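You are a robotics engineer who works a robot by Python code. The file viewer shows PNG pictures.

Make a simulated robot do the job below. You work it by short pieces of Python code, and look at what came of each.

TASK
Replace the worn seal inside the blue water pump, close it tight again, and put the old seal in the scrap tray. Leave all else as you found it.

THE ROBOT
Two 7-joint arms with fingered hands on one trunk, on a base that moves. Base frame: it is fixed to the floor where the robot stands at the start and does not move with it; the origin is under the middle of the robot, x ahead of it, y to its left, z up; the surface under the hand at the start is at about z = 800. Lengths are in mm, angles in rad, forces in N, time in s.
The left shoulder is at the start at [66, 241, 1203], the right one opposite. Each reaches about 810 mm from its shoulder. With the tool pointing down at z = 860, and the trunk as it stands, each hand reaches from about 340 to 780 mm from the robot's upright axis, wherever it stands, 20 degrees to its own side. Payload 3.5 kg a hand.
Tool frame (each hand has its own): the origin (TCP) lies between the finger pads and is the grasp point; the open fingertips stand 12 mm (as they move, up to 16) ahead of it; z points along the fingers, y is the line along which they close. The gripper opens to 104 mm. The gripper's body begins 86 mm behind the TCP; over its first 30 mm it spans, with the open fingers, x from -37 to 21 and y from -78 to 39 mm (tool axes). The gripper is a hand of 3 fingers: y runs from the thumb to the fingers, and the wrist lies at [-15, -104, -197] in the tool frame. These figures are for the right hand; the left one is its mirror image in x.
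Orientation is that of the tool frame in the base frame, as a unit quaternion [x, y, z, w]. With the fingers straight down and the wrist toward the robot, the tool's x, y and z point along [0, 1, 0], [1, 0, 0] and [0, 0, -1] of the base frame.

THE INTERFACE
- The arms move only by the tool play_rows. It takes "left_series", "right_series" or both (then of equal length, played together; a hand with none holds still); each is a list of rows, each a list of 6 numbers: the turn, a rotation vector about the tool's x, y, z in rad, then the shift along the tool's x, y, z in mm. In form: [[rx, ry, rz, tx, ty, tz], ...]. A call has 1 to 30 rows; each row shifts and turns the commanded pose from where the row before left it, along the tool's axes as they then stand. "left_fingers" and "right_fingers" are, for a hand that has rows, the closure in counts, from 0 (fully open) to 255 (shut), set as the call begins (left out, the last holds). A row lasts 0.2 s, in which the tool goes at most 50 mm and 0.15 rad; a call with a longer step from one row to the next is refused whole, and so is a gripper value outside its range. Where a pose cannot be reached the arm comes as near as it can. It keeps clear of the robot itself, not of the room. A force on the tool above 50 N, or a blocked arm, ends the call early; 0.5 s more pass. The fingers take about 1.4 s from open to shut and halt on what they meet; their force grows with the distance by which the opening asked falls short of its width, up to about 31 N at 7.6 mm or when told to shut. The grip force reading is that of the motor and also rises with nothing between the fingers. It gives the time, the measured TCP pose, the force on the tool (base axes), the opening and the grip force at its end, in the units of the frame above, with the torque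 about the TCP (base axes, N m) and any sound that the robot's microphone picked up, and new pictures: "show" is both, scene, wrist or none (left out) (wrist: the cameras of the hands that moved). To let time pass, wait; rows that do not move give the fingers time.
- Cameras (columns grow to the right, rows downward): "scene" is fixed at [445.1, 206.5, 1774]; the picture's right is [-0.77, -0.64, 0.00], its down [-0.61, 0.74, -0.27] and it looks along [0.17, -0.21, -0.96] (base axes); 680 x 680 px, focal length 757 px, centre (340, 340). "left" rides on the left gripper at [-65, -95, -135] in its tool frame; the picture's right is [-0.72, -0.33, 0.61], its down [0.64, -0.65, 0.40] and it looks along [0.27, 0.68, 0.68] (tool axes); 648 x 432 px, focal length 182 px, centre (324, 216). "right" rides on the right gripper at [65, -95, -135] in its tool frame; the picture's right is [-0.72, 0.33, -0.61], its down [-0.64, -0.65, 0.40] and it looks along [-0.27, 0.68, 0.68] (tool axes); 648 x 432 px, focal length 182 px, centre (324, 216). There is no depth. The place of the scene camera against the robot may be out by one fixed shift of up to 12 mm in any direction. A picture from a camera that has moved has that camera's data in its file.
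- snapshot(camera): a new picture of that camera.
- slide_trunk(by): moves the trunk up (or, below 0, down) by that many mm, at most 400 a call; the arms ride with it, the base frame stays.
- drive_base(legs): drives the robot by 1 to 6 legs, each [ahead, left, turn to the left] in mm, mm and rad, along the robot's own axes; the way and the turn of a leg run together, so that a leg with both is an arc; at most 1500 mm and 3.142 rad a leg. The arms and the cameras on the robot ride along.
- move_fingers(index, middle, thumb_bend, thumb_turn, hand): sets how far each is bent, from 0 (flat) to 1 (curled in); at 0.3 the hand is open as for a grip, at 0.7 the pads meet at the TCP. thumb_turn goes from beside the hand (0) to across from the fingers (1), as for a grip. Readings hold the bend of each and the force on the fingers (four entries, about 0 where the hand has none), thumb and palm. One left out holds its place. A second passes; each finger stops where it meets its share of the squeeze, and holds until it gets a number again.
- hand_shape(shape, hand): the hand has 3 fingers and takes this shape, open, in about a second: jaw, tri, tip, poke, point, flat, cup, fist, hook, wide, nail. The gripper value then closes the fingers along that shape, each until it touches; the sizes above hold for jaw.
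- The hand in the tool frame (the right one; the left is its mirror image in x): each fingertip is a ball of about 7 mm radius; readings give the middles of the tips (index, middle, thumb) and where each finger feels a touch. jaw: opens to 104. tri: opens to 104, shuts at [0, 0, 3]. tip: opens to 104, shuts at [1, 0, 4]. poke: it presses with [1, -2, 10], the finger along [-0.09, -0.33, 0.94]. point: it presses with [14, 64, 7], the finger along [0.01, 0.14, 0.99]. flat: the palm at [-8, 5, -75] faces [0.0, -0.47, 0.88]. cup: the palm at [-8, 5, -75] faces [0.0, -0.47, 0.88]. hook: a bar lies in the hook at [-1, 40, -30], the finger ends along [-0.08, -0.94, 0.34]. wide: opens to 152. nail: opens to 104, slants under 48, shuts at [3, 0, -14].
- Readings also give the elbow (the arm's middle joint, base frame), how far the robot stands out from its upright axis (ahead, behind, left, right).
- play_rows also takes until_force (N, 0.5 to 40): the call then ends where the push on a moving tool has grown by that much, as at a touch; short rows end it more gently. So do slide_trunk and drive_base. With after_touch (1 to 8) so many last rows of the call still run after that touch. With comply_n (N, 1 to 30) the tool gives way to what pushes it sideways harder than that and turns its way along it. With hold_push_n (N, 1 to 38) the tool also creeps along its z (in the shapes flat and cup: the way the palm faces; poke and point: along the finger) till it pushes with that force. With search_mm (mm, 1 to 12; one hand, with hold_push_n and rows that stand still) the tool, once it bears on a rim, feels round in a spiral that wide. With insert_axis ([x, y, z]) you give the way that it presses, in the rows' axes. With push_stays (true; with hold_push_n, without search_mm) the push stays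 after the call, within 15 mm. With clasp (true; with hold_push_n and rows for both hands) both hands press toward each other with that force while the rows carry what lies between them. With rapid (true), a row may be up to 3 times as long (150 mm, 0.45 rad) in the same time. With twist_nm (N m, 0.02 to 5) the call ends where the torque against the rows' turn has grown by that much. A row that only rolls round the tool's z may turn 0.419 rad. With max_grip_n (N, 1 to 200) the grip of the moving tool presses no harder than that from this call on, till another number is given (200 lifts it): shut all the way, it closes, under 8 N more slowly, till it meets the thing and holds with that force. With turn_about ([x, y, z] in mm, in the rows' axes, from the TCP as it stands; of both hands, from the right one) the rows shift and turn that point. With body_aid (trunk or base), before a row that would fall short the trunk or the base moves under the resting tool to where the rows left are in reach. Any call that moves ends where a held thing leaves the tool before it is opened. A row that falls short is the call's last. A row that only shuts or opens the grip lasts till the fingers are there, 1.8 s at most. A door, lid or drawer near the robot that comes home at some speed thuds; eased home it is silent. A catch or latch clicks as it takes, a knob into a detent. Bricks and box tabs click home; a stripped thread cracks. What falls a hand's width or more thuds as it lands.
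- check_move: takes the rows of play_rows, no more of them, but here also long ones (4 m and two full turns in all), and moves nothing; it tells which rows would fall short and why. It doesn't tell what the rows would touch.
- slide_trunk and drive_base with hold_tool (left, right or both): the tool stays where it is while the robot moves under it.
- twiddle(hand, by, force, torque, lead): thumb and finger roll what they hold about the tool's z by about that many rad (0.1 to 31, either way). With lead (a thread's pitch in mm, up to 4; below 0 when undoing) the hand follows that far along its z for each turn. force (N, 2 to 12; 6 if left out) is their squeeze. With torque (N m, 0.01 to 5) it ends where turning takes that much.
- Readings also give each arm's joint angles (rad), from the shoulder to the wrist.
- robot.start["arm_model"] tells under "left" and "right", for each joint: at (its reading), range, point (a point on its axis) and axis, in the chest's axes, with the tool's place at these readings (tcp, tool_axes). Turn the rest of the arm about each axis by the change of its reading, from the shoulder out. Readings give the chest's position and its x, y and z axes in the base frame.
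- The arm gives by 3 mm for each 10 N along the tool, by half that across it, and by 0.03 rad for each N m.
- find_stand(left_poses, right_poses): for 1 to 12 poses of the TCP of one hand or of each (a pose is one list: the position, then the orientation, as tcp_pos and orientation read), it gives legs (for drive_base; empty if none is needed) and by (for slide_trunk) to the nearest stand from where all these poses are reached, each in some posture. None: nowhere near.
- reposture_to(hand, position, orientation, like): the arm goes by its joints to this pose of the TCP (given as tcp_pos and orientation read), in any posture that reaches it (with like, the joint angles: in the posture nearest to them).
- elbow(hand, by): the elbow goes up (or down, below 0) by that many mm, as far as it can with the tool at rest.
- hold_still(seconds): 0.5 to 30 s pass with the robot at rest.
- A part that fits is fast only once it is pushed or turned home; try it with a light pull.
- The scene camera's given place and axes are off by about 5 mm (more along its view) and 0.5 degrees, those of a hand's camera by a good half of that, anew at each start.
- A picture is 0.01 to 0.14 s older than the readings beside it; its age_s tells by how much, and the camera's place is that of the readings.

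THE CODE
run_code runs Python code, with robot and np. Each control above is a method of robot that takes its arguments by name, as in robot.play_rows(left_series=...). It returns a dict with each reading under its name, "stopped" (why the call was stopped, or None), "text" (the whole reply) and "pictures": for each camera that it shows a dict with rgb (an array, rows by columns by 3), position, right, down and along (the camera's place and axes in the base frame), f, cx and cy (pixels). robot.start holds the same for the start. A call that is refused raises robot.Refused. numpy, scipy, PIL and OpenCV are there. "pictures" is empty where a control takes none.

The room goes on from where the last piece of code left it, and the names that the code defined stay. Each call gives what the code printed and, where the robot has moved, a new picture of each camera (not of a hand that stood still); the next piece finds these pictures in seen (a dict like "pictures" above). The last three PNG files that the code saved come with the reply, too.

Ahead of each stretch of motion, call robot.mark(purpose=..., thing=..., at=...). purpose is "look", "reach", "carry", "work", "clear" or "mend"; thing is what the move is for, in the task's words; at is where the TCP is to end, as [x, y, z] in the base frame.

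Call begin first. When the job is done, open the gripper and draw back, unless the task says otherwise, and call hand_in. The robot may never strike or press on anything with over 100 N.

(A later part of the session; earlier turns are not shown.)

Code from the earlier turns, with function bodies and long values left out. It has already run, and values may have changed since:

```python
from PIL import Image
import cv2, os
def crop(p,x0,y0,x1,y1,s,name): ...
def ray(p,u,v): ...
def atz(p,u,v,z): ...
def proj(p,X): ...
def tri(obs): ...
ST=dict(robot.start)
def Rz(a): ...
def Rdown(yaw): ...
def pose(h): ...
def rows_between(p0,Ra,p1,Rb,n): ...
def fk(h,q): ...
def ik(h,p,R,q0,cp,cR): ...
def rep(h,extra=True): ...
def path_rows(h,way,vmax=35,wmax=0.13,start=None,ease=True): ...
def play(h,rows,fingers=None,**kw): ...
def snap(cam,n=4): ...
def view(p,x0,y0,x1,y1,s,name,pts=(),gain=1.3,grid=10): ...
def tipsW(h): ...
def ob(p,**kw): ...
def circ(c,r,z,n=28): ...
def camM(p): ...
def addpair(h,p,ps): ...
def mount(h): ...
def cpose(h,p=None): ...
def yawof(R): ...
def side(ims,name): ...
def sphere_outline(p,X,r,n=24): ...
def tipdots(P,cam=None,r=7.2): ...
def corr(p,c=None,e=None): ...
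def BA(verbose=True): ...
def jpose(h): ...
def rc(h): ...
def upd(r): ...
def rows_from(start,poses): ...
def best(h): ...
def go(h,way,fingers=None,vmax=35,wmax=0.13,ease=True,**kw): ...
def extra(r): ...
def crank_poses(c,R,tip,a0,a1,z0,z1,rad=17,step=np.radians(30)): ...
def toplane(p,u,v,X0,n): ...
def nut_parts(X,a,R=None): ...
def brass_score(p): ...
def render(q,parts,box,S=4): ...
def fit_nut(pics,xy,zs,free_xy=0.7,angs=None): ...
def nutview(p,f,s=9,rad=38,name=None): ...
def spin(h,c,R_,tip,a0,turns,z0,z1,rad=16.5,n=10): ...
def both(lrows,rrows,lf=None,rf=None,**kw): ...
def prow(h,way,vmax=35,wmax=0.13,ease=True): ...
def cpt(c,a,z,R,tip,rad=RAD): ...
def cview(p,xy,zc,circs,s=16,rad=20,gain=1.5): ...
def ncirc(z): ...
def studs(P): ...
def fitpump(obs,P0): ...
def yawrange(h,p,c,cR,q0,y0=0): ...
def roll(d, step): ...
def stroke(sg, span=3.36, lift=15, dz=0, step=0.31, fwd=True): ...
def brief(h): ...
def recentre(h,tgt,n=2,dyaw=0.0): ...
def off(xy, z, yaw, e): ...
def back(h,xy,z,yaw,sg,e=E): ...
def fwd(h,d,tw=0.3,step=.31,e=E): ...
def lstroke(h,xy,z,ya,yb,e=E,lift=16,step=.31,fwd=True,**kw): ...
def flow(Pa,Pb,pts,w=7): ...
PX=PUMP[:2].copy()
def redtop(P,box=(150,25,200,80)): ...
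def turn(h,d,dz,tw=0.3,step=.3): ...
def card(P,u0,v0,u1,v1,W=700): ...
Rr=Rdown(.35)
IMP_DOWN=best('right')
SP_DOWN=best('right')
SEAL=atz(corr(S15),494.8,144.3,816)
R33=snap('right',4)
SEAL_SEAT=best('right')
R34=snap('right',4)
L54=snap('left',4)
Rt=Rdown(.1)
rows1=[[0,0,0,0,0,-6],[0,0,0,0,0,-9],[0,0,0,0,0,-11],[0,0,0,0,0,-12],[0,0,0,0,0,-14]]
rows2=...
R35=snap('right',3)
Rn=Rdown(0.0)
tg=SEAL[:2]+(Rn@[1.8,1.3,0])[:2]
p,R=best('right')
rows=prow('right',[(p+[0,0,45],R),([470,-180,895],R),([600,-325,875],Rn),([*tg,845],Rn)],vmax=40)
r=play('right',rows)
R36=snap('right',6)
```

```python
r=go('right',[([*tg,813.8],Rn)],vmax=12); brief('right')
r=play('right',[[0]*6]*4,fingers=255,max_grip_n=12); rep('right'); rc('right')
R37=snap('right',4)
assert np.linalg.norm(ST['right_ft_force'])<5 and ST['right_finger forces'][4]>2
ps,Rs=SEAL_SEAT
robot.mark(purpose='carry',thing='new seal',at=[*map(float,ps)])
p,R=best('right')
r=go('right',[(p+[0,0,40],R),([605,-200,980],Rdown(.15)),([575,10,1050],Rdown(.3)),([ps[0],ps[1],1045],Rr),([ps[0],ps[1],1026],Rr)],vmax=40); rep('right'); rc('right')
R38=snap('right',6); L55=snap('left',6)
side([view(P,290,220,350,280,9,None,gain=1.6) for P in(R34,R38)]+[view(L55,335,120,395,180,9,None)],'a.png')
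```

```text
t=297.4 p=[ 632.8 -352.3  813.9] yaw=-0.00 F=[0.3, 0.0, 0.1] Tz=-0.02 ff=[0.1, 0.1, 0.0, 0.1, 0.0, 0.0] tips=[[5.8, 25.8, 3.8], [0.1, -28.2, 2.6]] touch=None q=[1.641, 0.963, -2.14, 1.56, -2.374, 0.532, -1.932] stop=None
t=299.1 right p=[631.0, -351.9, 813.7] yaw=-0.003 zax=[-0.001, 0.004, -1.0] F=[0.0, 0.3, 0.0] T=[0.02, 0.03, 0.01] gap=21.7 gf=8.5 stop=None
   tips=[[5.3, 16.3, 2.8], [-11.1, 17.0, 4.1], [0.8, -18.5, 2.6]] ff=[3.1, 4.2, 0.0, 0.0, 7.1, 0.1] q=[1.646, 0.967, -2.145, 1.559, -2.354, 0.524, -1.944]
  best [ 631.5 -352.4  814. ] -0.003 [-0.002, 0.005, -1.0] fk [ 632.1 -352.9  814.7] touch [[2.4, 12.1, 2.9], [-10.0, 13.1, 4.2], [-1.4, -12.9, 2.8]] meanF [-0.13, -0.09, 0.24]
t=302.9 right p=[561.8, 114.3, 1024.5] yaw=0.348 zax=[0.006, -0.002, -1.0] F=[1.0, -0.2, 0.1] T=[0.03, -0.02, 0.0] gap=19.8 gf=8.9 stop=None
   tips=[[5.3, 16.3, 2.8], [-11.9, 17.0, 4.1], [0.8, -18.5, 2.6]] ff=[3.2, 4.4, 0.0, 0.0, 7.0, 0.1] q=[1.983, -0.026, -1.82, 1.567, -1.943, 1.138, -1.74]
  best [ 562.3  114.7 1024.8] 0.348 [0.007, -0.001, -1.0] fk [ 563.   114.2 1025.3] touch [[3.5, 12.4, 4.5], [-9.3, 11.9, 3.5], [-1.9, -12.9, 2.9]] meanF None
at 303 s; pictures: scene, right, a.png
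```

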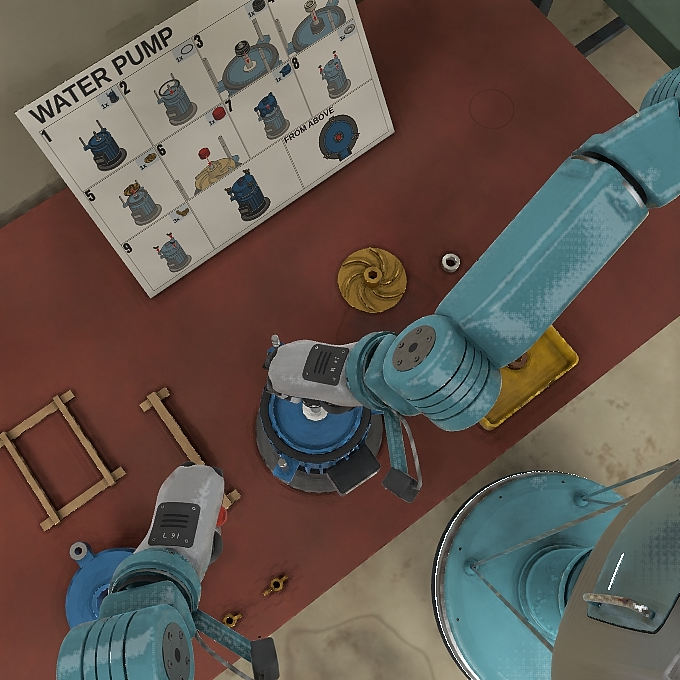

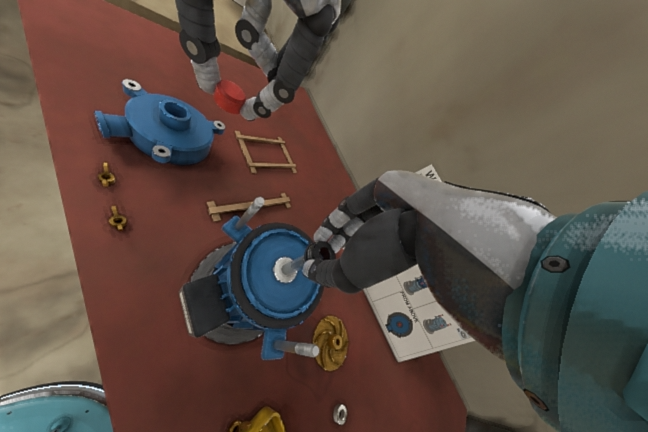

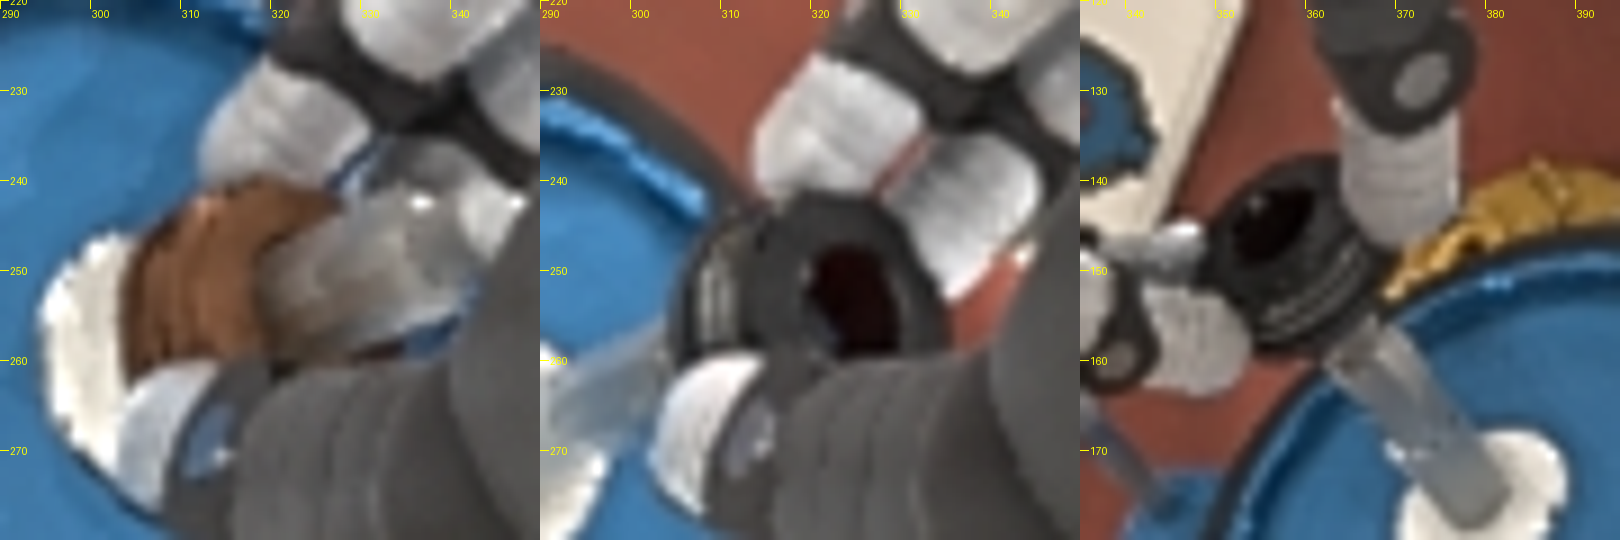

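```python
def blob(P,box,fn,S=8):
    x0,y0,x1,y1=box; im=cv2.resize(P['rgb'][y0:y1,x0:x1].astype(np.float32),None,fx=S,fy=S,interpolation=cv2.INTER_CUBIC); m=fn(im).astype(np.uint8)
    n,lab,st,c=cv2.connectedComponentsWithStats(m); i=1+np.argmax(st[1:,4]); return (c[i]+.5)/S+[x0,y0],st[i,4]/S/S
c,a=blob(L55,(348,137,365,152),lambda im:im.sum(2)<55); print(c,a)
qL=corr(L55); bias=np.array([363.3,154.6])-proj(qL,[*PX,1008]); print('bias',bias)
p,R=best('right')
for zt in(p[2]+2,p[2]+3): 
    X=atz(qL,*(c-bias),zt); print(zt,X,'tool',R.T@(X-p))
def in_tool(P,h,u,v,z):
    t,R=cpose(h,P); q=corr(P,e=np.zeros(6)); o=R.T@(q['position']-t); d=R.T@ray(q,u,v); return o+d*(z-o[2])/d[2]
print('new',in_tool(R38,'right',324.6,254.0,-2.7)); print('old',in_tool(R33,'right',323.4,253.6,-2.9))
side([view(P,305,232,345,272,18,None,gain=1.8) for P in(R35,R38)],'a.png')
```

```text
[356.4 145.3] 50.53125
bias [ 0.5 -1.4]
1026.8482478774881 [ 562.5  112.3 1026.8] tool [-2.3 -0.7 -2. ]
1027.8482478774881 [ 561.7  113.5 1027.8] tool [-0.9 -0.9 -3. ]
new [-3.6 -0.9 -2.7]
old [-2.2 -1.5 -2.9]
at 303 s; pictures: a.png
```

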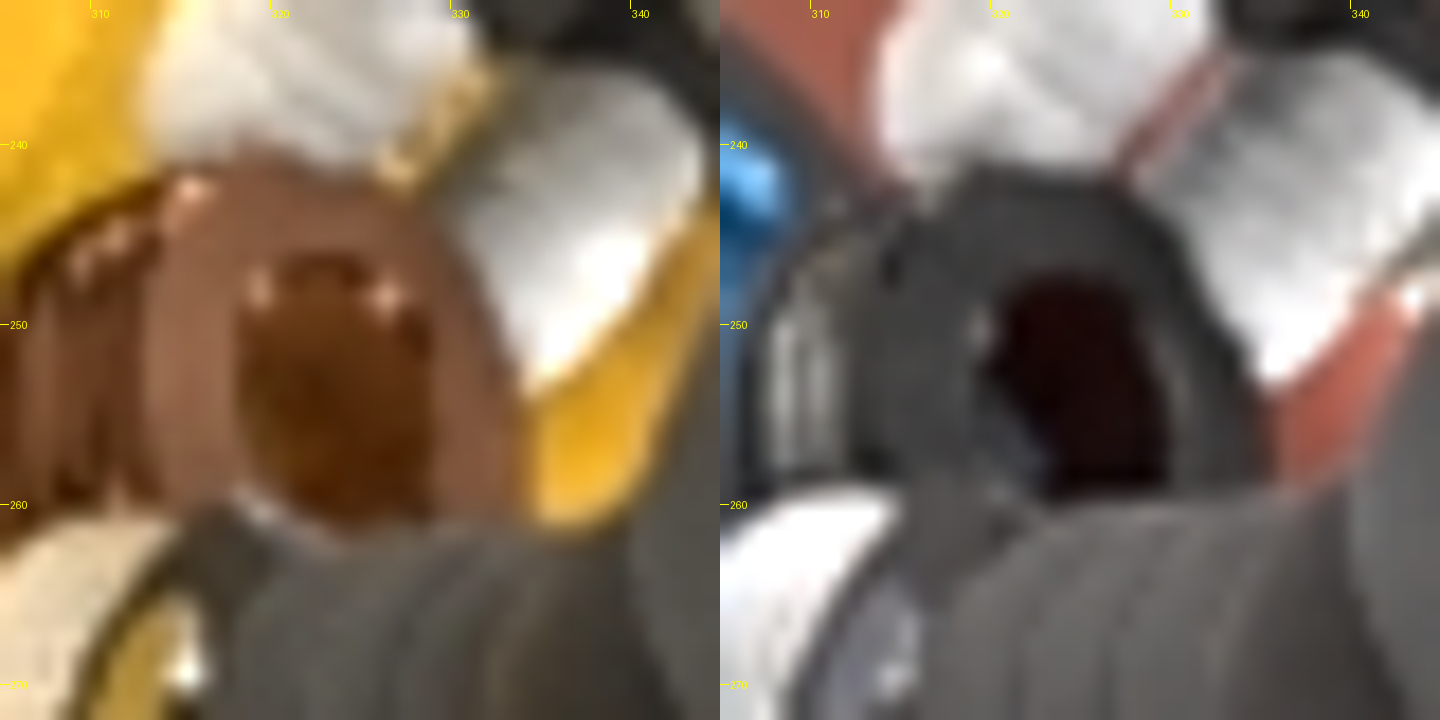

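```python
robot.mark(purpose='work',thing='new seal',at=[562,115.6,965])
p,R=best('right')
rows=rows_between(p,R,np.array([562.0,115.6,1021]),Rr,1)+[[0,0,0,0,0,4]]*4+[[0,0,0,0,0,5]]*7+[[0,0,0,0,0,2.5]]*4
r=play('right',rows,until_force=3); rep('right'); rc('right'); extra(r)
R39=snap('right',4); L56=snap('left',4)
side([view(P,290,220,350,280,9,None,gain=1.6) for P in(R33,R39)]+[view(L56,345,135,405,195,9,None)],'a.png')
```

```text
t=304.6 right p=[561.5, 117.0, 1011.6] yaw=0.345 zax=[-0.006, -0.001, -1.0] F=[0.3, -0.3, 1.4] T=[-0.03, 0.01, -0.01] gap=20.4 gf=9.9 stop=stopped in row 6 (right hand): the force on the tool changed by as much as was asked; the commanded pose now lies on the row's line, as far along as the tool got
   tips=[[4.6, 15.2, 3.2], [-11.4, 16.4, 3.3], [0.0, -17.3, 2.4]] ff=[3.4, 6.3, 0.0, 0.0, 9.8, 0.0] q=[1.913, -0.026, -1.794, 1.552, -1.991, 1.162, -1.752]
  best [ 561.6  116.6 1010.9] 0.347 [-0.006, 0.0, -1.0] fk [ 561.3  116.6 1010.7] touch [[2.7, 11.6, 2.9], [-10.3, 12.9, 3.0], [-1.9, -13.4, 3.4]] meanF None
["right joints allow a turn about the tool's z of: [1.047, -0.698]", "stopped in row 6 (right hand): the force on the tool changed by as much as was asked; the commanded pose now lies on the row's line, as far along as the tool got"]
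at 305 s; pictures: scene, right, a.png
```

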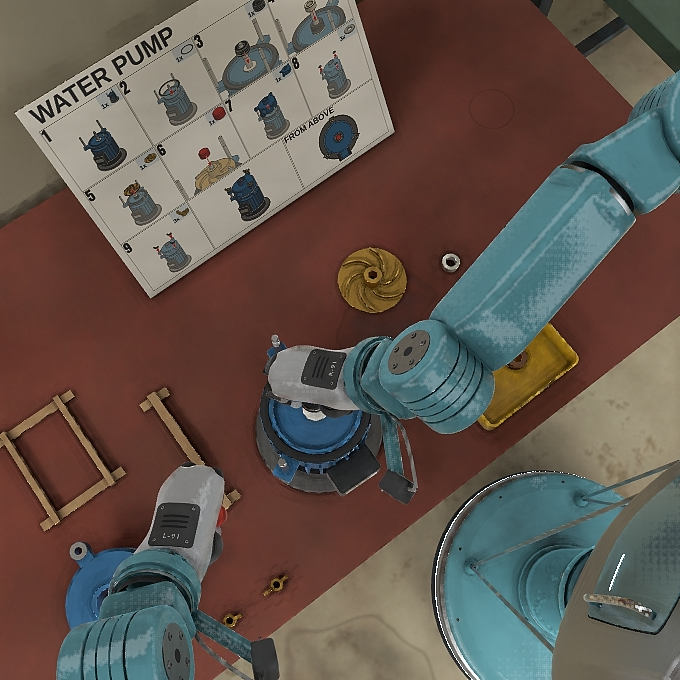

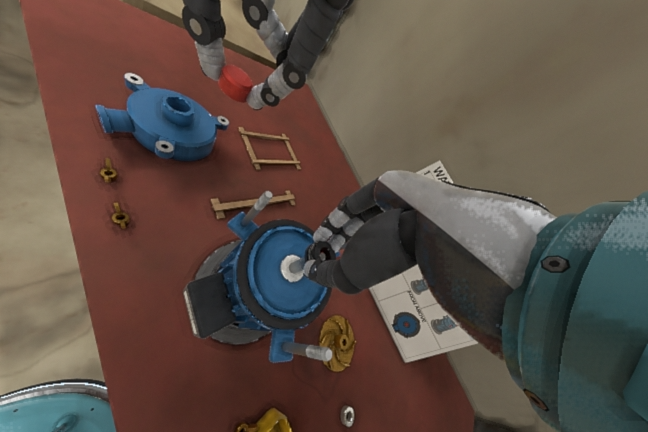

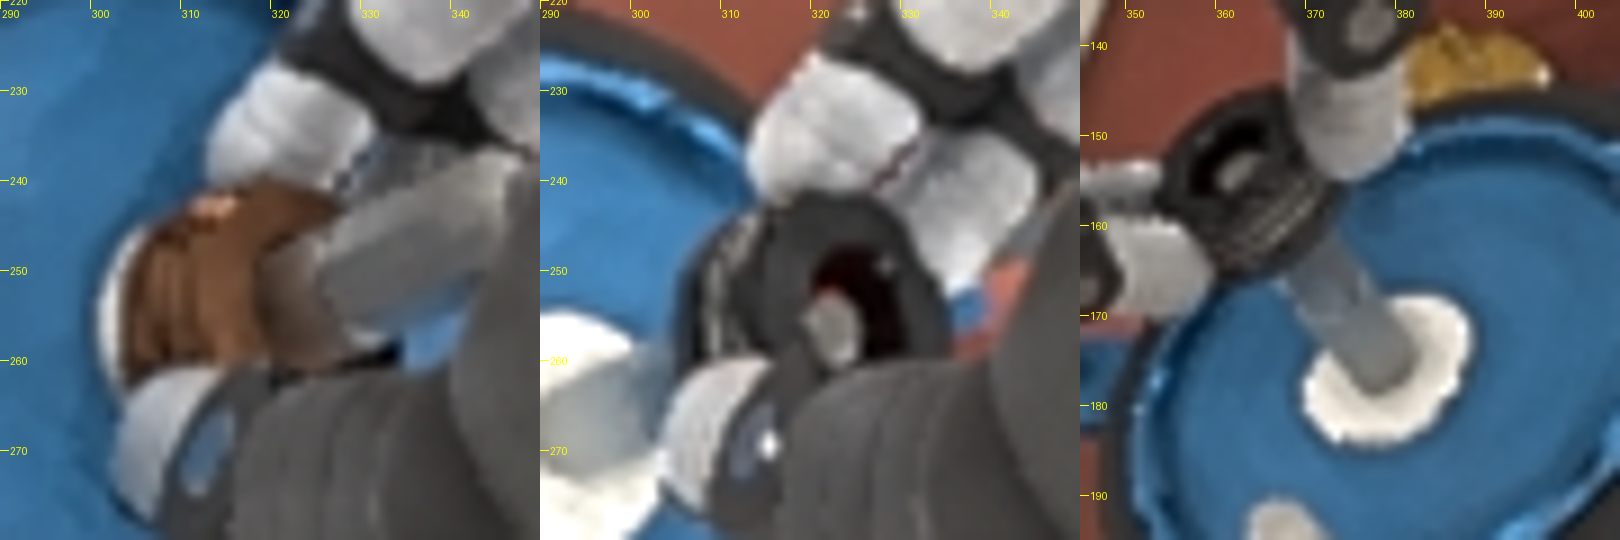

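```python
import inspect
Ls=snap('left');Rs_=snap('right')
p,R=best('right');print(p,yawof(R),R[:,2]);brief('right')
c=p+R@[-2.5,-0.8,0];print('seal centre',c)
a=cview(Ls,PX,1003,[(4,1008,'red'),(4,1000.3,'red'),(5.5,990,'cyan')],s=12,rad=32)
b=cview(Rs_,PX,1003,[(4,1008,'red'),(4,1000.3,'red')],s=12,rad=32)
side([a,b],'a.png')
Image.fromarray(Ls['rgb']).resize((1296,864)).save('b.png')
```

```text
[ 561.6  116.6 1010.9] 0.3467199289325624 [-0.  0. -1.]
t=304.6 p=[ 561.6  116.6 1010.9] yaw=0.35 F=[0.3, -0.3, 1.4] Tz=-0.01 ff=[3.4, 6.3, 0.0, 0.0, 9.8, 0.0] tips=[[4.6, 15.2, 3.2], [0.0, -17.3, 2.4]] touch=[[2.7, 11.6, 2.9], [-10.3, 12.9, 3.0], [-1.9, -13.4, 3.4]] q=[1.913, -0.026, -1.794, 1.552, -1.991, 1.162, -1.752] stop=stopped in row 6 (right hand): the force on the tool changed by as much as was asked; the commanded pose now lies on the row's line, as far along as the tool got
    ["stopped in row 6 (right hand): the force on the tool changed by as much as was asked; the commanded pose now lies on the row's line, as far along as the tool got"]
seal centre [ 561.7  114.  1010.9]
at 305 s; pictures: a.png, b.png
```

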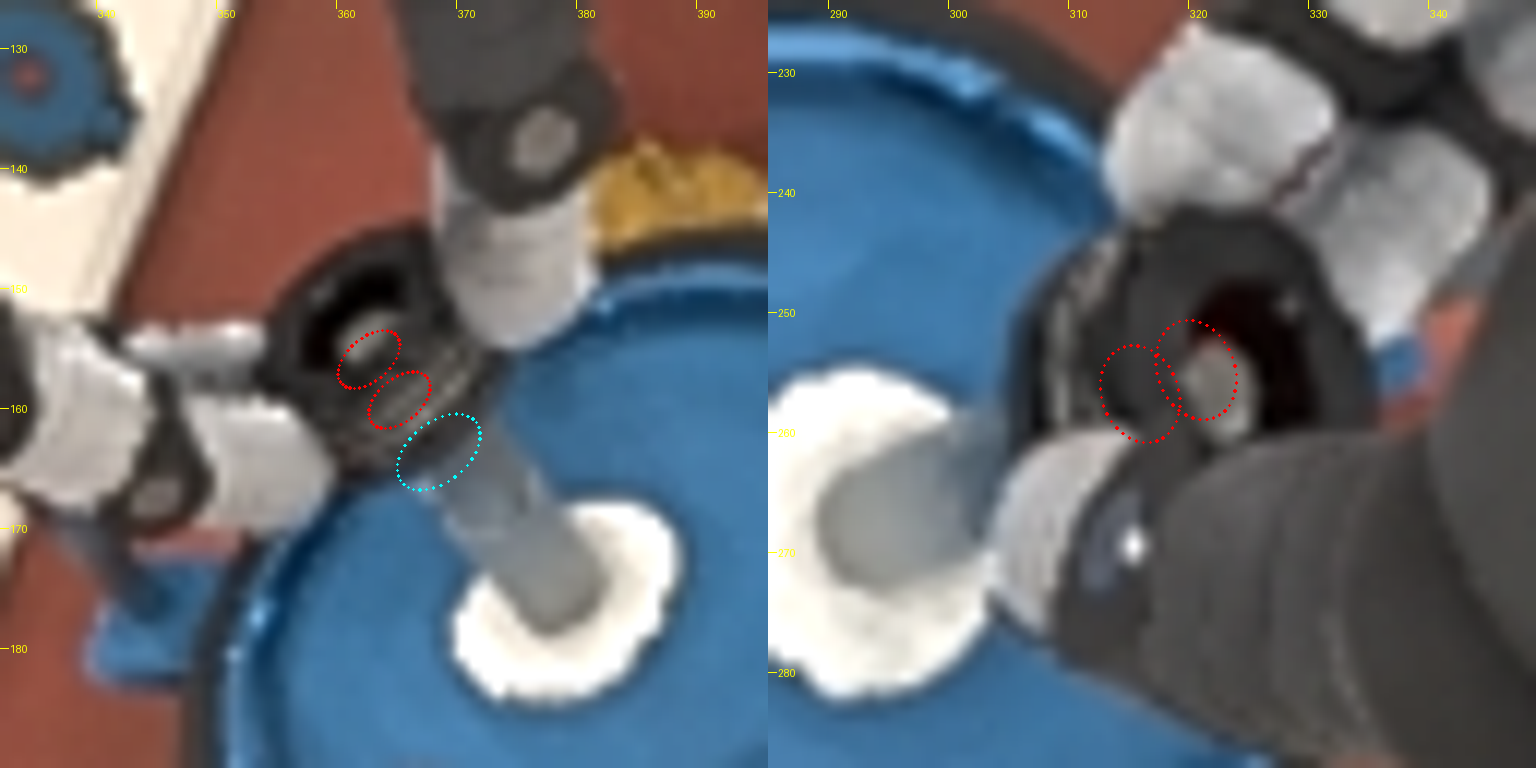

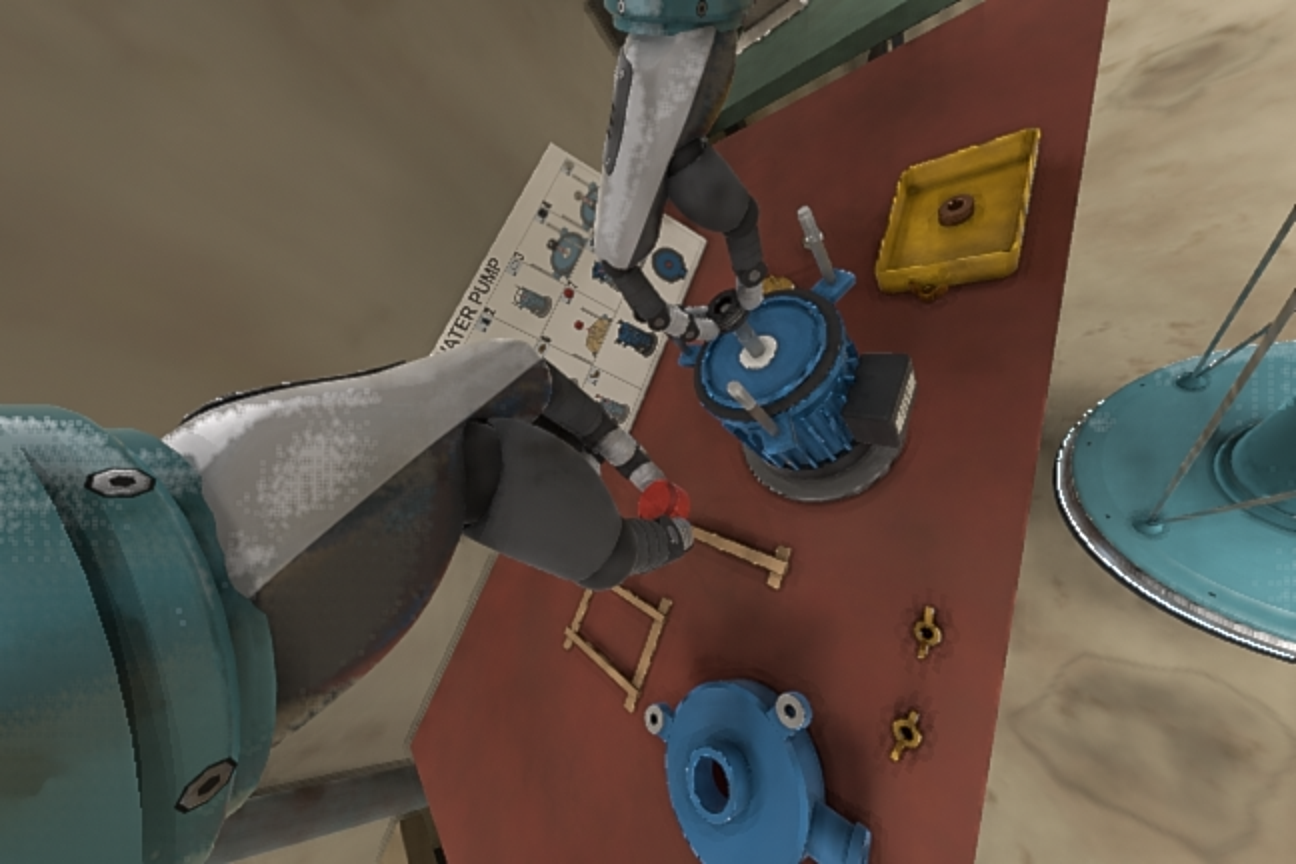

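```python
robot.mark(purpose='carry',thing='new seal',at=[561.8,115.2,965])
p,R=best('right')
rows=rows_from((p,R),[(p+[0.1,-1.4,0.8],R),(p+[0.1,-1.4,-1],R),(p+[0.1,-1.4,-4],R)]+[(p+[0.1,-1.4,-4-5*i],R) for i in range(1,10)])
r=play('right',rows,until_force=3)
brief('right')
```

```text
t=306.0 p=[ 561.   115.6 1009.4] yaw=0.35 F=[-0.9, 2.8, -1.5] Tz=0.02 ff=[5.3, 5.2, 0.0, 0.0, 10.2, 0.1] tips=[[5.5, 15.0, 4.0], [0.0, -17.3, 2.4]] touch=[[3.1, 12.4, 4.2], [-10.3, 11.8, 3.5], [-1.6, -12.6, 2.9]] q=[1.911, -0.021, -1.798, 1.56, -1.997, 1.159, -1.749] stop=stopped in row 4 (right hand): the force on the tool changed by as much as was asked; the commanded pose now lies on the row's line, as far along as the tool got
    ["stopped in row 4 (right hand): the force on the tool changed by as much as was asked; the commanded pose now lies on the row's line, as far along as the tool got"]
at 306 s; pictures: scene
```

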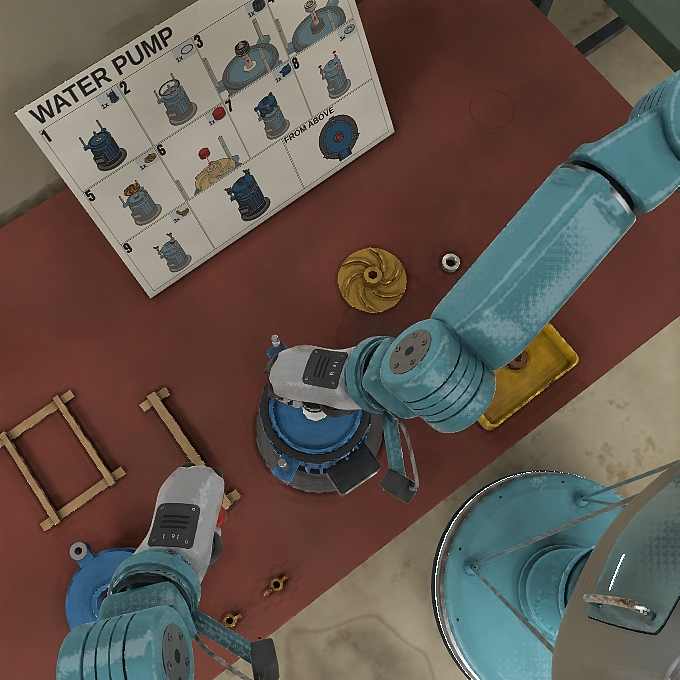

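```python
Ls2=snap('left');Rs2=snap('right')
a=cview(Ls2,PX,1003,[(4,1008,'red'),(4,1000.3,'red'),(5.5,990,'cyan')],s=12,rad=32)
b=cview(Rs2,PX,1003,[(4,1008,'red'),(4,1000.3,'red')],s=12,rad=32)
side([a,b],'a.png')
rc('right');print(pose('right')[0],cpose('right')[0]); print(ST['right_ft_torque'])
```

```text
best [ 561.   115.6 1009.4] 0.349 [-0.005, -0.0, -1.0] fk [ 561.1  115.3 1008.8] touch [[3.1, 12.4, 4.2], [-10.3, 11.8, 3.5], [-1.6, -12.6, 2.9]] meanF None
[ 561.1  114.9 1010.1] [ 560.8  116.7 1009.4]
[0.05, -0.02, 0.02]
at 306 s; pictures: a.png
```

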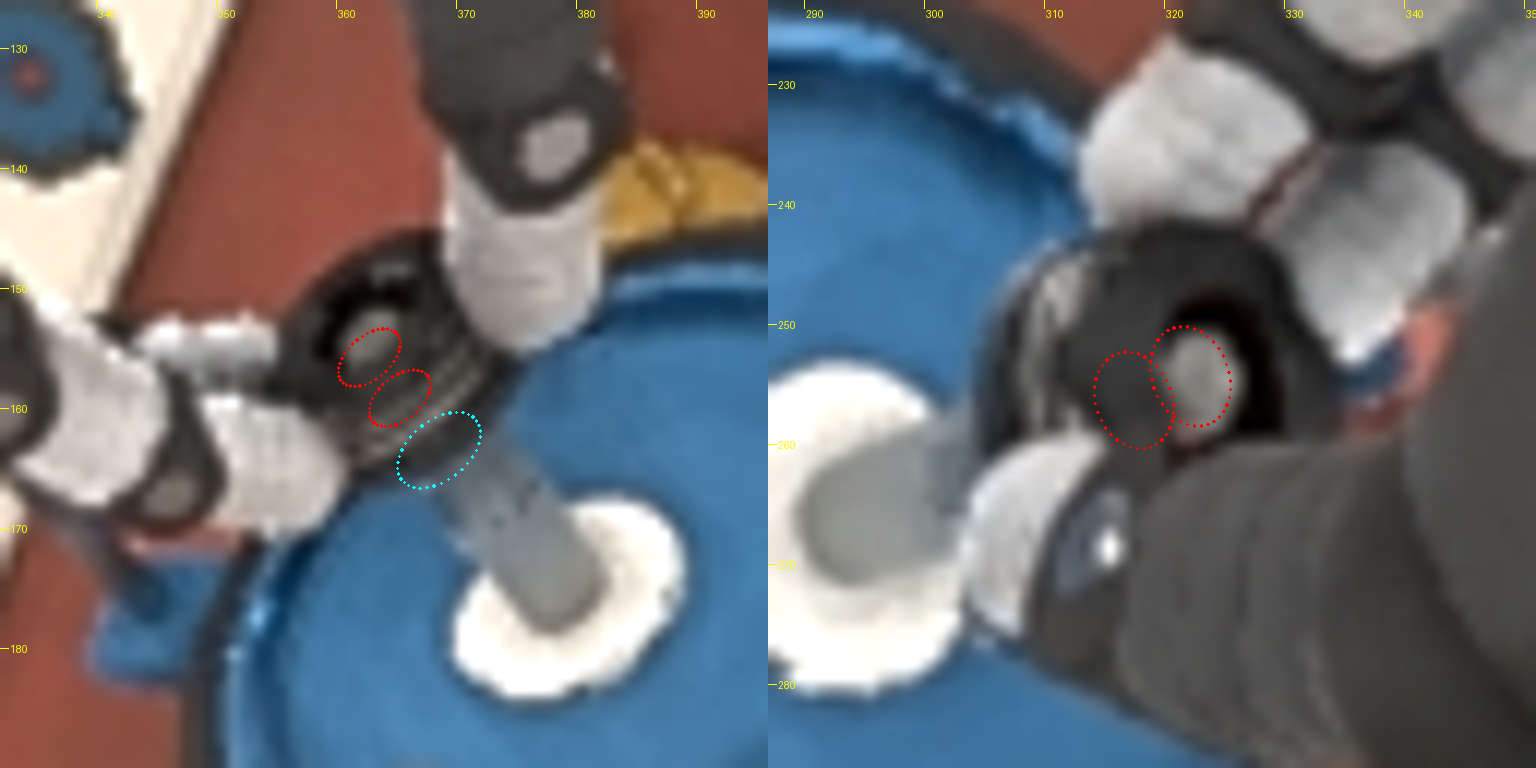

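```python
p,R=best('right')
rows=rows_from((p,R),[(p+[0,0.4,-3],R)]+[(p+[0.03*i,0.4-0.02*i,-3-5*i],R) for i in range(1,10)])
r=play('right',rows,until_force=6)
brief('right')
Ls3=snap('left');Rs3=snap('right')
a=cview(Ls3,PX,975,[(4,1008,'red'),(13,954,'red'),(12,968,'cyan')],s=12,rad=32)
b=cview(Rs3,PX,970,[(4,1008,'red'),(13,954,'red'),(12,968,'cyan')],s=12,rad=32)
side([a,b],'a.png')
```

```text
t=308.7 p=[560.8 117.5 965.6] yaw=0.35 F=[-1.5, 2.5, 1.3] Tz=-0.02 ff=[4.5, 6.0, 0.1, 0.0, 11.8, 0.0] tips=[[5.6, 15.8, 2.1], [1.3, -18.3, 3.5]] touch=[[3.0, 11.0, 3.1], [-8.4, 12.6, 3.5], [-1.3, -13.2, 3.4]] q=[1.803, -0.03, -1.813, 1.548, -2.114, 1.157, -1.719] stop=stopped in row 10 (right hand): the force on the tool changed by as much as was asked; the commanded pose now lies on the row's line, as far along as the tool got
    ["stopped in row 10 (right hand): the force on the tool changed by as much as was asked; the commanded pose now lies on the row's line, as far along as the tool got"]
at 309 s; pictures: scene, right, a.png
```

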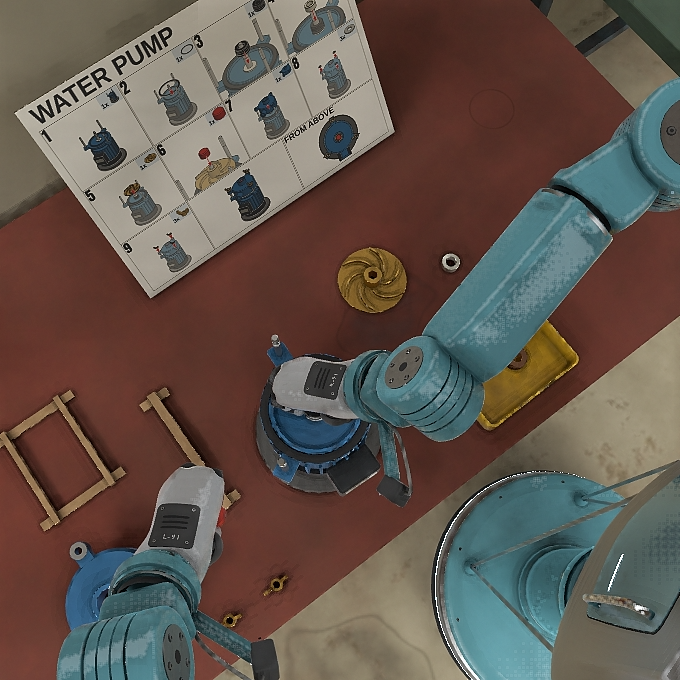

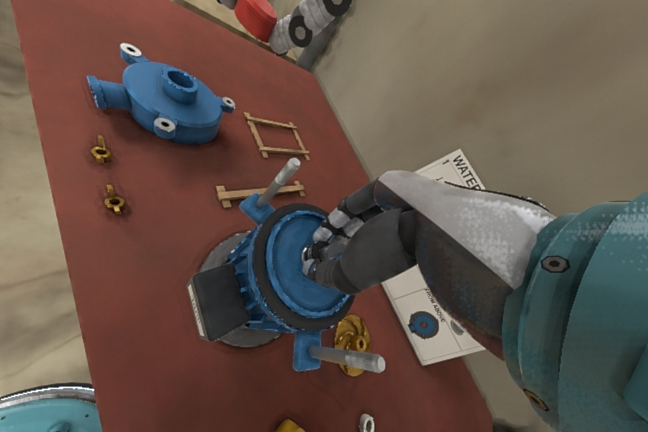

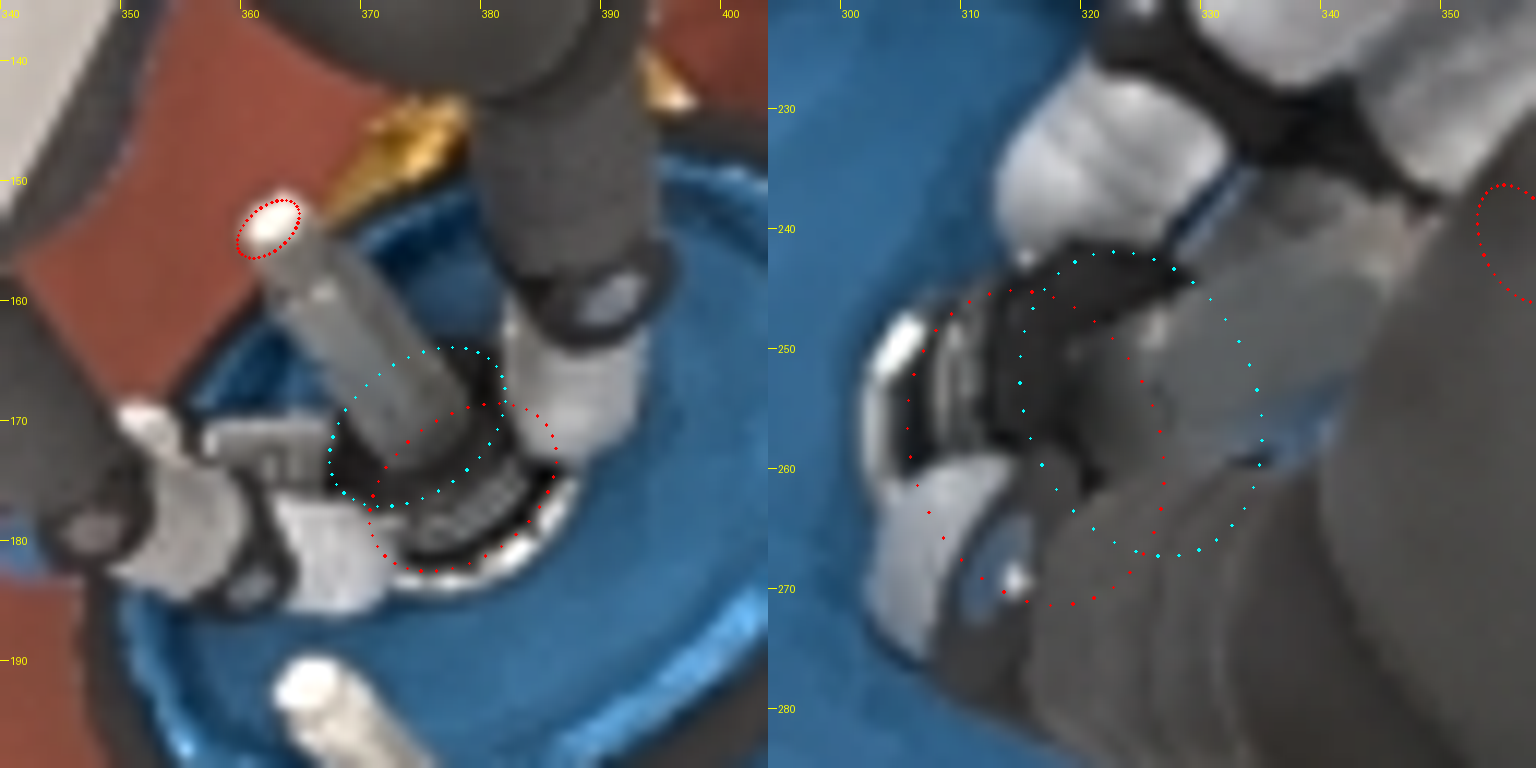

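```python
robot.mark(purpose='work',thing='new seal',at=[561,117,964.5])
r=play('right',[[0]*6]*3,hold_push_n=6)
brief('right')
S20=snap('scene')
spc=SP_DOWN[:2]+(Rr@[0,-2,0])[:2] if not isinstance(SP_DOWN,tuple) else None
print(SP_DOWN,IMP_DOWN,spc)
a=cview(S20,spc,810,[(11.7,814.5,'red'),(6.5,814.5,'red'),(11.7,802.5,'cyan')],s=18,rad=20)
Rs4=snap('right')
b=cview(Rs4,spc,810,[(11.7,814.5,'red'),(11.7,802.5,'cyan')],s=18,rad=20)
side([a,b],'a.png')
```

```text
t=309.4 p=[560.7 116.9 965.4] yaw=0.35 F=[-1.8, 3.0, 5.2] Tz=-0.05 ff=[4.5, 7.2, 0.0, 0.1, 12.5, 0.0] tips=[[5.6, 15.8, 2.1], [1.3, -18.3, 3.5]] touch=[[2.9, 11.1, 3.4], [-9.1, 12.4, 5.2], [-1.0, -13.9, 2.6]] q=[1.801, -0.028, -1.815, 1.55, -2.119, 1.155, -1.716] stop=None
(array([ 572.6, -175.4,  812.3]), array([[-0.3,  0.9,  0. ],
       [ 0.9,  0.3, -0. ],
       [-0. ,  0. , -1. ]])) (array([638.8, -90. , 822.4]), array([[-0.3,  0.9,  0. ],
       [ 0.9,  0.3, -0. ],
       [-0. ,  0. , -1. ]])) None
Traceback (most recent call last):
  File "code77", line 7, in <module>
    a=cview(S20,spc,810,[(11.7,814.5,'red'),(6.5,814.5,'red'),(11.7,802.5,'cyan')],s=18,rad=20)
  File "code26", line 3, in cview
    q=corr(p);c=proj(q,[*xy,zc]).astype(int);im=view(q,int(c[0]-rad),int(c[1]-rad),int(c[0]+rad),int(c[1]+rad),s,None,gain=gain);d=ImageDraw.Draw(im)
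                       ^^^^^^^^
TypeError: Value after * must be an iterable, not NoneType
at 309 s; pictures: scene
```

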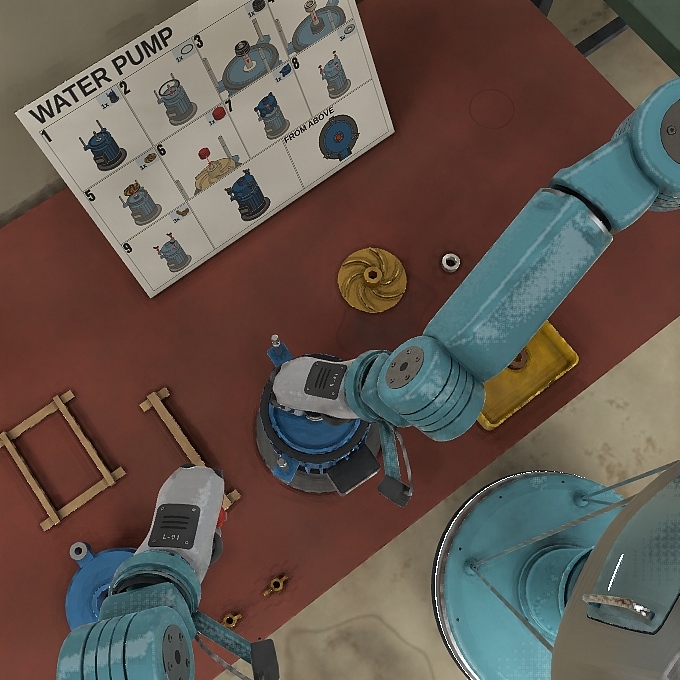

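```python
spc=SP_DOWN[0][:2]+(Rr@[0,-2,0])[:2]
print(spc)
a=cview(S20,spc,810,[(11.7,814.5,'red'),(6.5,814.5,'red'),(11.7,802.5,'cyan')],s=18,rad=20)
Rs4=snap('right')
b=cview(Rs4,spc,810,[(11.7,814.5,'red'),(11.7,802.5,'cyan')],s=18,rad=20)
side([a,b],'a.png')
```

```text
[ 570.7 -176.1]
at 309 s; pictures: a.png
```

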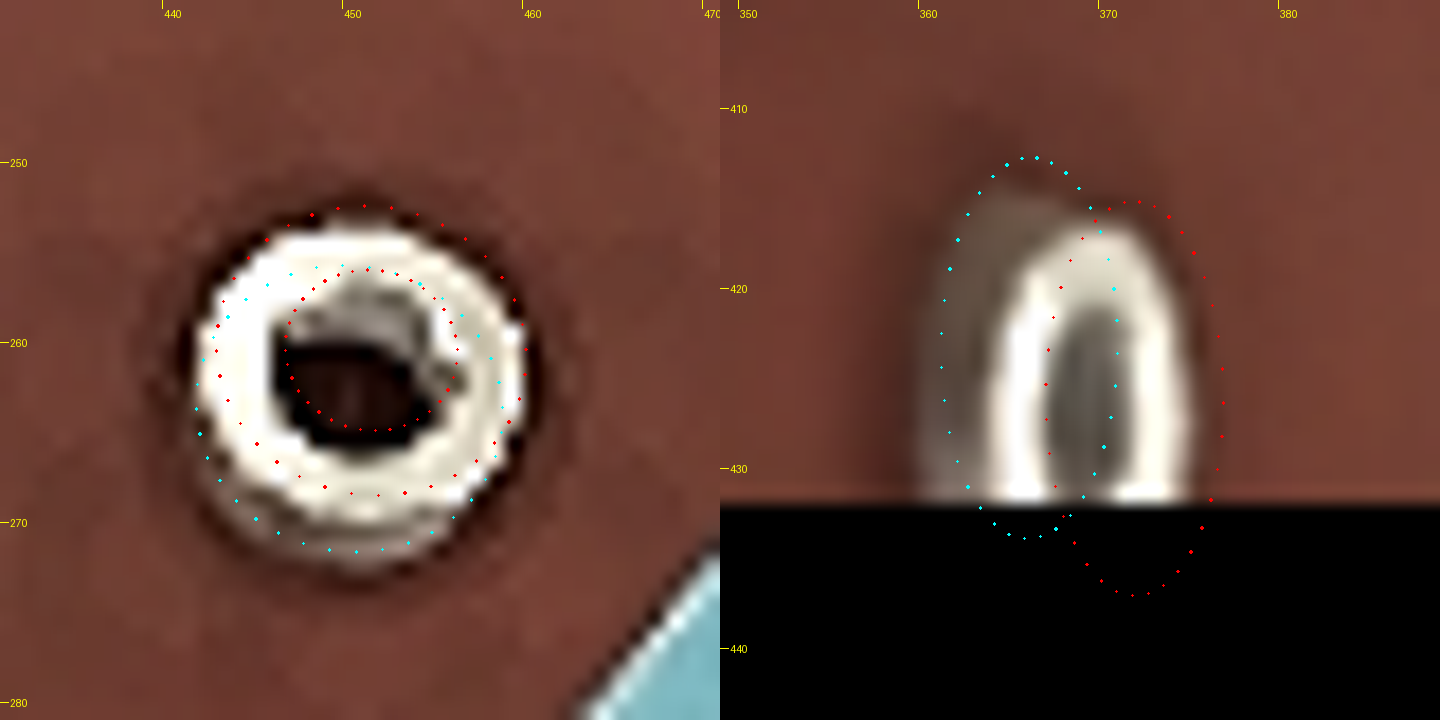

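```python
robot.mark(purpose='clear',thing='new seal',at=[561,117,1045])
p,R=best('right')
r=play('right',[[0,0,0,0,0,-0.5],[0,0,0,0,0,-1]],fingers=150)
spc=np.array([570.2,-174.6]); tgt=np.r_[spc,812.6]+Rr@[2.5,0.8,0]
robot.mark(purpose='reach',thing='spacer',at=tgt.tolist())
r=go('right',[([561.5,116,1035],Rr),([562,90,1052],Rr),([566,-40,1045],Rr),([tgt[0],-150,960],Rr),(tgt+[0,0,75],Rr),(tgt+[0,0,32],Rr)],fingers=150,vmax=42)
brief('right')
R40=snap('right');L60=snap('left')
a=cview(L60,PX,975,[(4,1008,'red'),(13,954,'red'),(12,968,'cyan')],s=12,rad=32)
b=cview(R40,spc,810,[(11.7,814.5,'red'),(6.5,814.5,'red'),(11.7,802.5,'cyan')],s=16,rad=24)
side([a,b],'a.png')
```

```text
t=314.4 p=[ 571.8 -172.1  844.9] yaw=0.36 F=[-0.8, -0.9, 0.3] Tz=0.0 ff=[0.1, 0.0, 0.0, 0.0, 0.0, 0.0] tips=[[6.1, 29.4, 3.7], [-0.3, -29.2, 3.1]] touch=None q=[1.555, 0.824, -1.946, 1.916, -2.494, 0.796, -1.951] stop=None
at 314 s; pictures: scene, right, a.png
```

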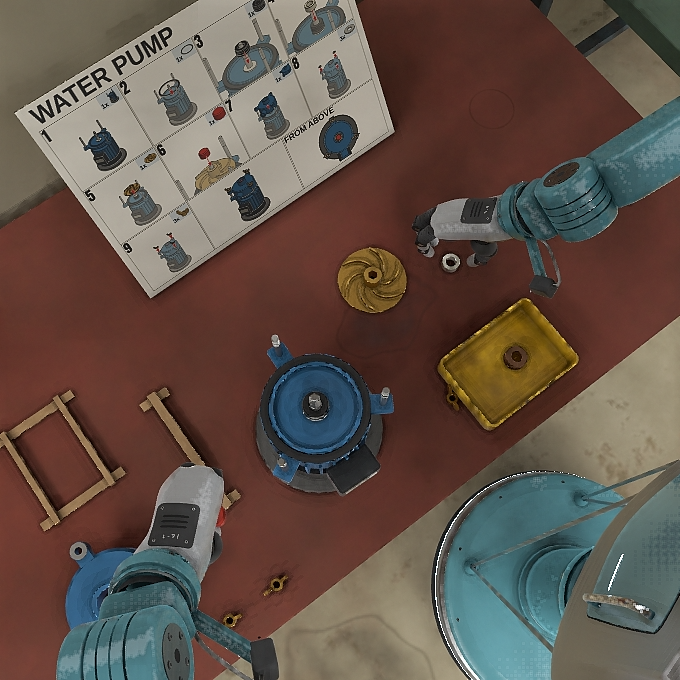

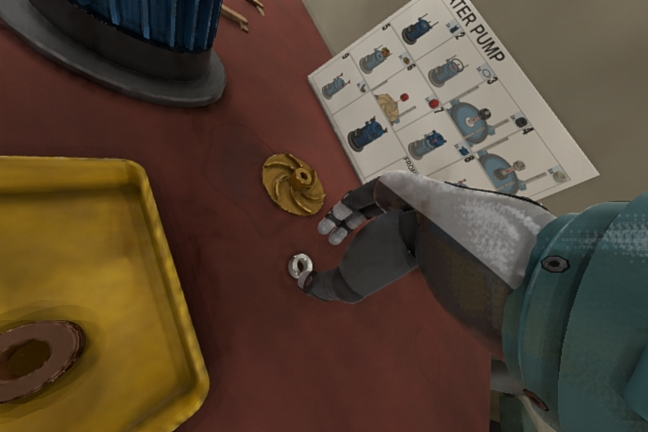

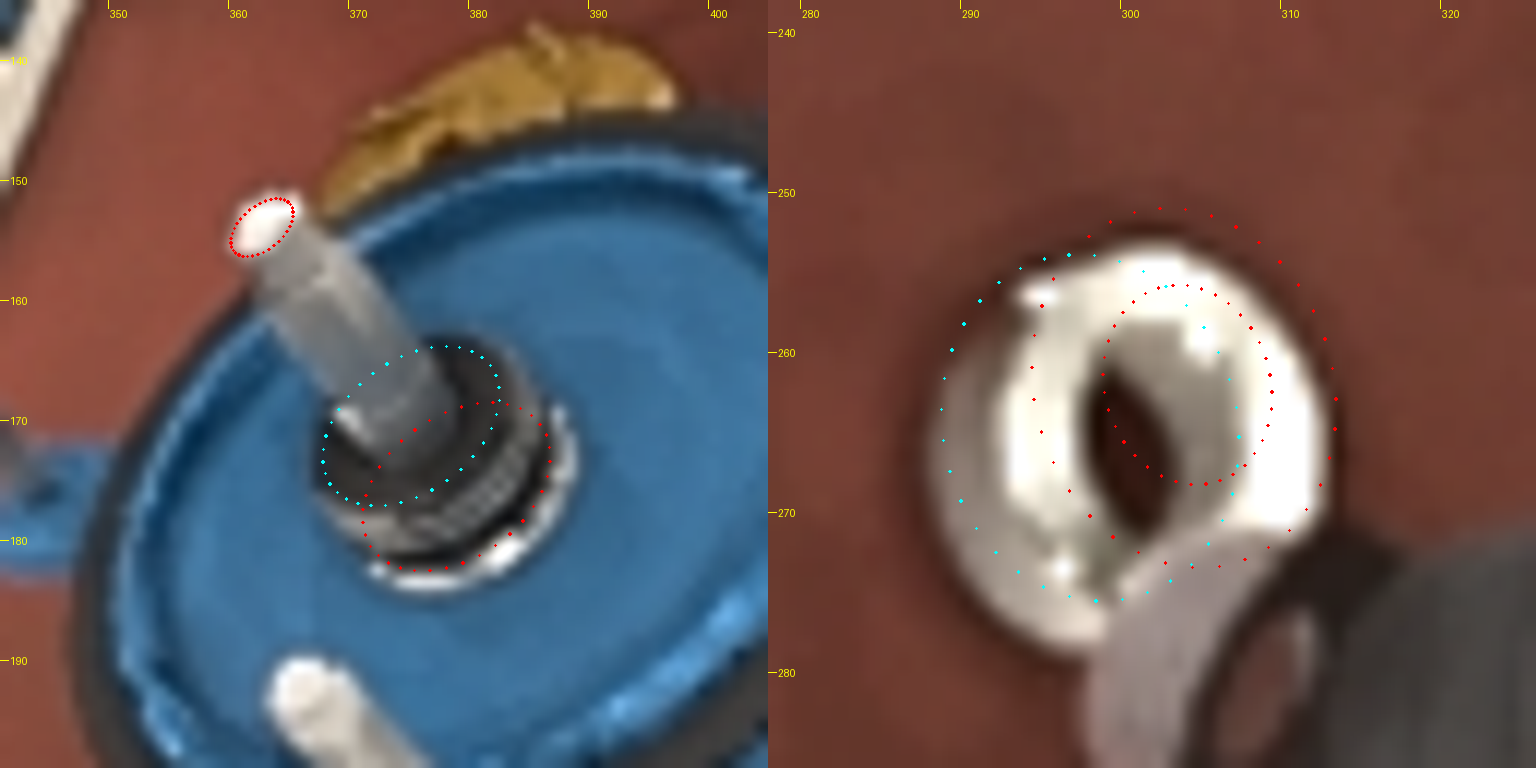

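```python
p,R=best('right')
for zt in (813,814.5):
    x=in_tool(R40,'right',302.7,264.8,p[2]-zt); print(zt,x,p+R@x)
x=in_tool(R40,'right',297.3,268,p[2]-802.5);print(x,p+R@x)
print(ST['right_fingertips'])
```

```text
813 [-2.7 -4.5 31.9] [ 568.4 -176.2  813. ]
814.5 [-2.1 -5.3 30.4] [ 567.4 -175.9  814.5]
[-3.  -5.7 42.4] [ 567.3 -176.9  802.5]
[[6.1, 29.4, 3.7], [-10.5, 27.9, 4.1], [-0.3, -29.2, 3.1]]
at 314 s; pictures: none, as the robot has not moved
```

```python
p,R=best('right'); t=p+R@[0,-2.2,0]; t[2]=813.0
r=go('right',[(t+[0,0,12],Rr),(t,Rr)],vmax=14,fingers=165)
brief('right')
r=play('right',[[0]*6],fingers=255,max_grip_n=10)
brief('right');print(ST['right_fingertips'],ST['right_finger_gap'])
R41=snap('right')
p,R=best('right')
b=cview(R41,(p+R@[-2.5,-0.8,0])[:2],810,[(11.7,814.5,'red'),(6.5,814.5,'red'),(11.7,802.5,'cyan')],s=16,rad=28)
b.save('a.png')
```

```text
t=315.6 p=[ 570.6 -172.6  813.5] yaw=0.35 F=[1.2, 0.3, -0.6] Tz=-0.03 ff=[0.0, 0.1, 0.1, 0.0, 0.1, 0.1] tips=[[5.7, 25.0, 4.9], [-0.1, -26.3, 2.5]] touch=None q=[1.463, 0.803, -1.939, 1.868, -2.613, 0.773, -1.892] stop=None
t=317.0 p=[ 570.7 -173.1  813.6] yaw=0.35 F=[0.0, 0.7, -0.2] Tz=0.0 ff=[3.5, 2.2, 0.1, 0.0, 5.4, 0.0] tips=[[5.8, 11.8, 4.4], [0.0, -17.3, 1.6]] touch=[[3.1, 7.7, 3.5], [-7.8, 12.0, 4.7], [-2.0, -11.8, 3.7]] q=[1.463, 0.805, -1.939, 1.868, -2.613, 0.773, -1.892] stop=None
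[[5.8, 11.8, 4.4], [-11.8, 15.4, 3.9], [0.0, -17.3, 1.6]] 18.1
at 317 s; pictures: scene, right, a.png
```

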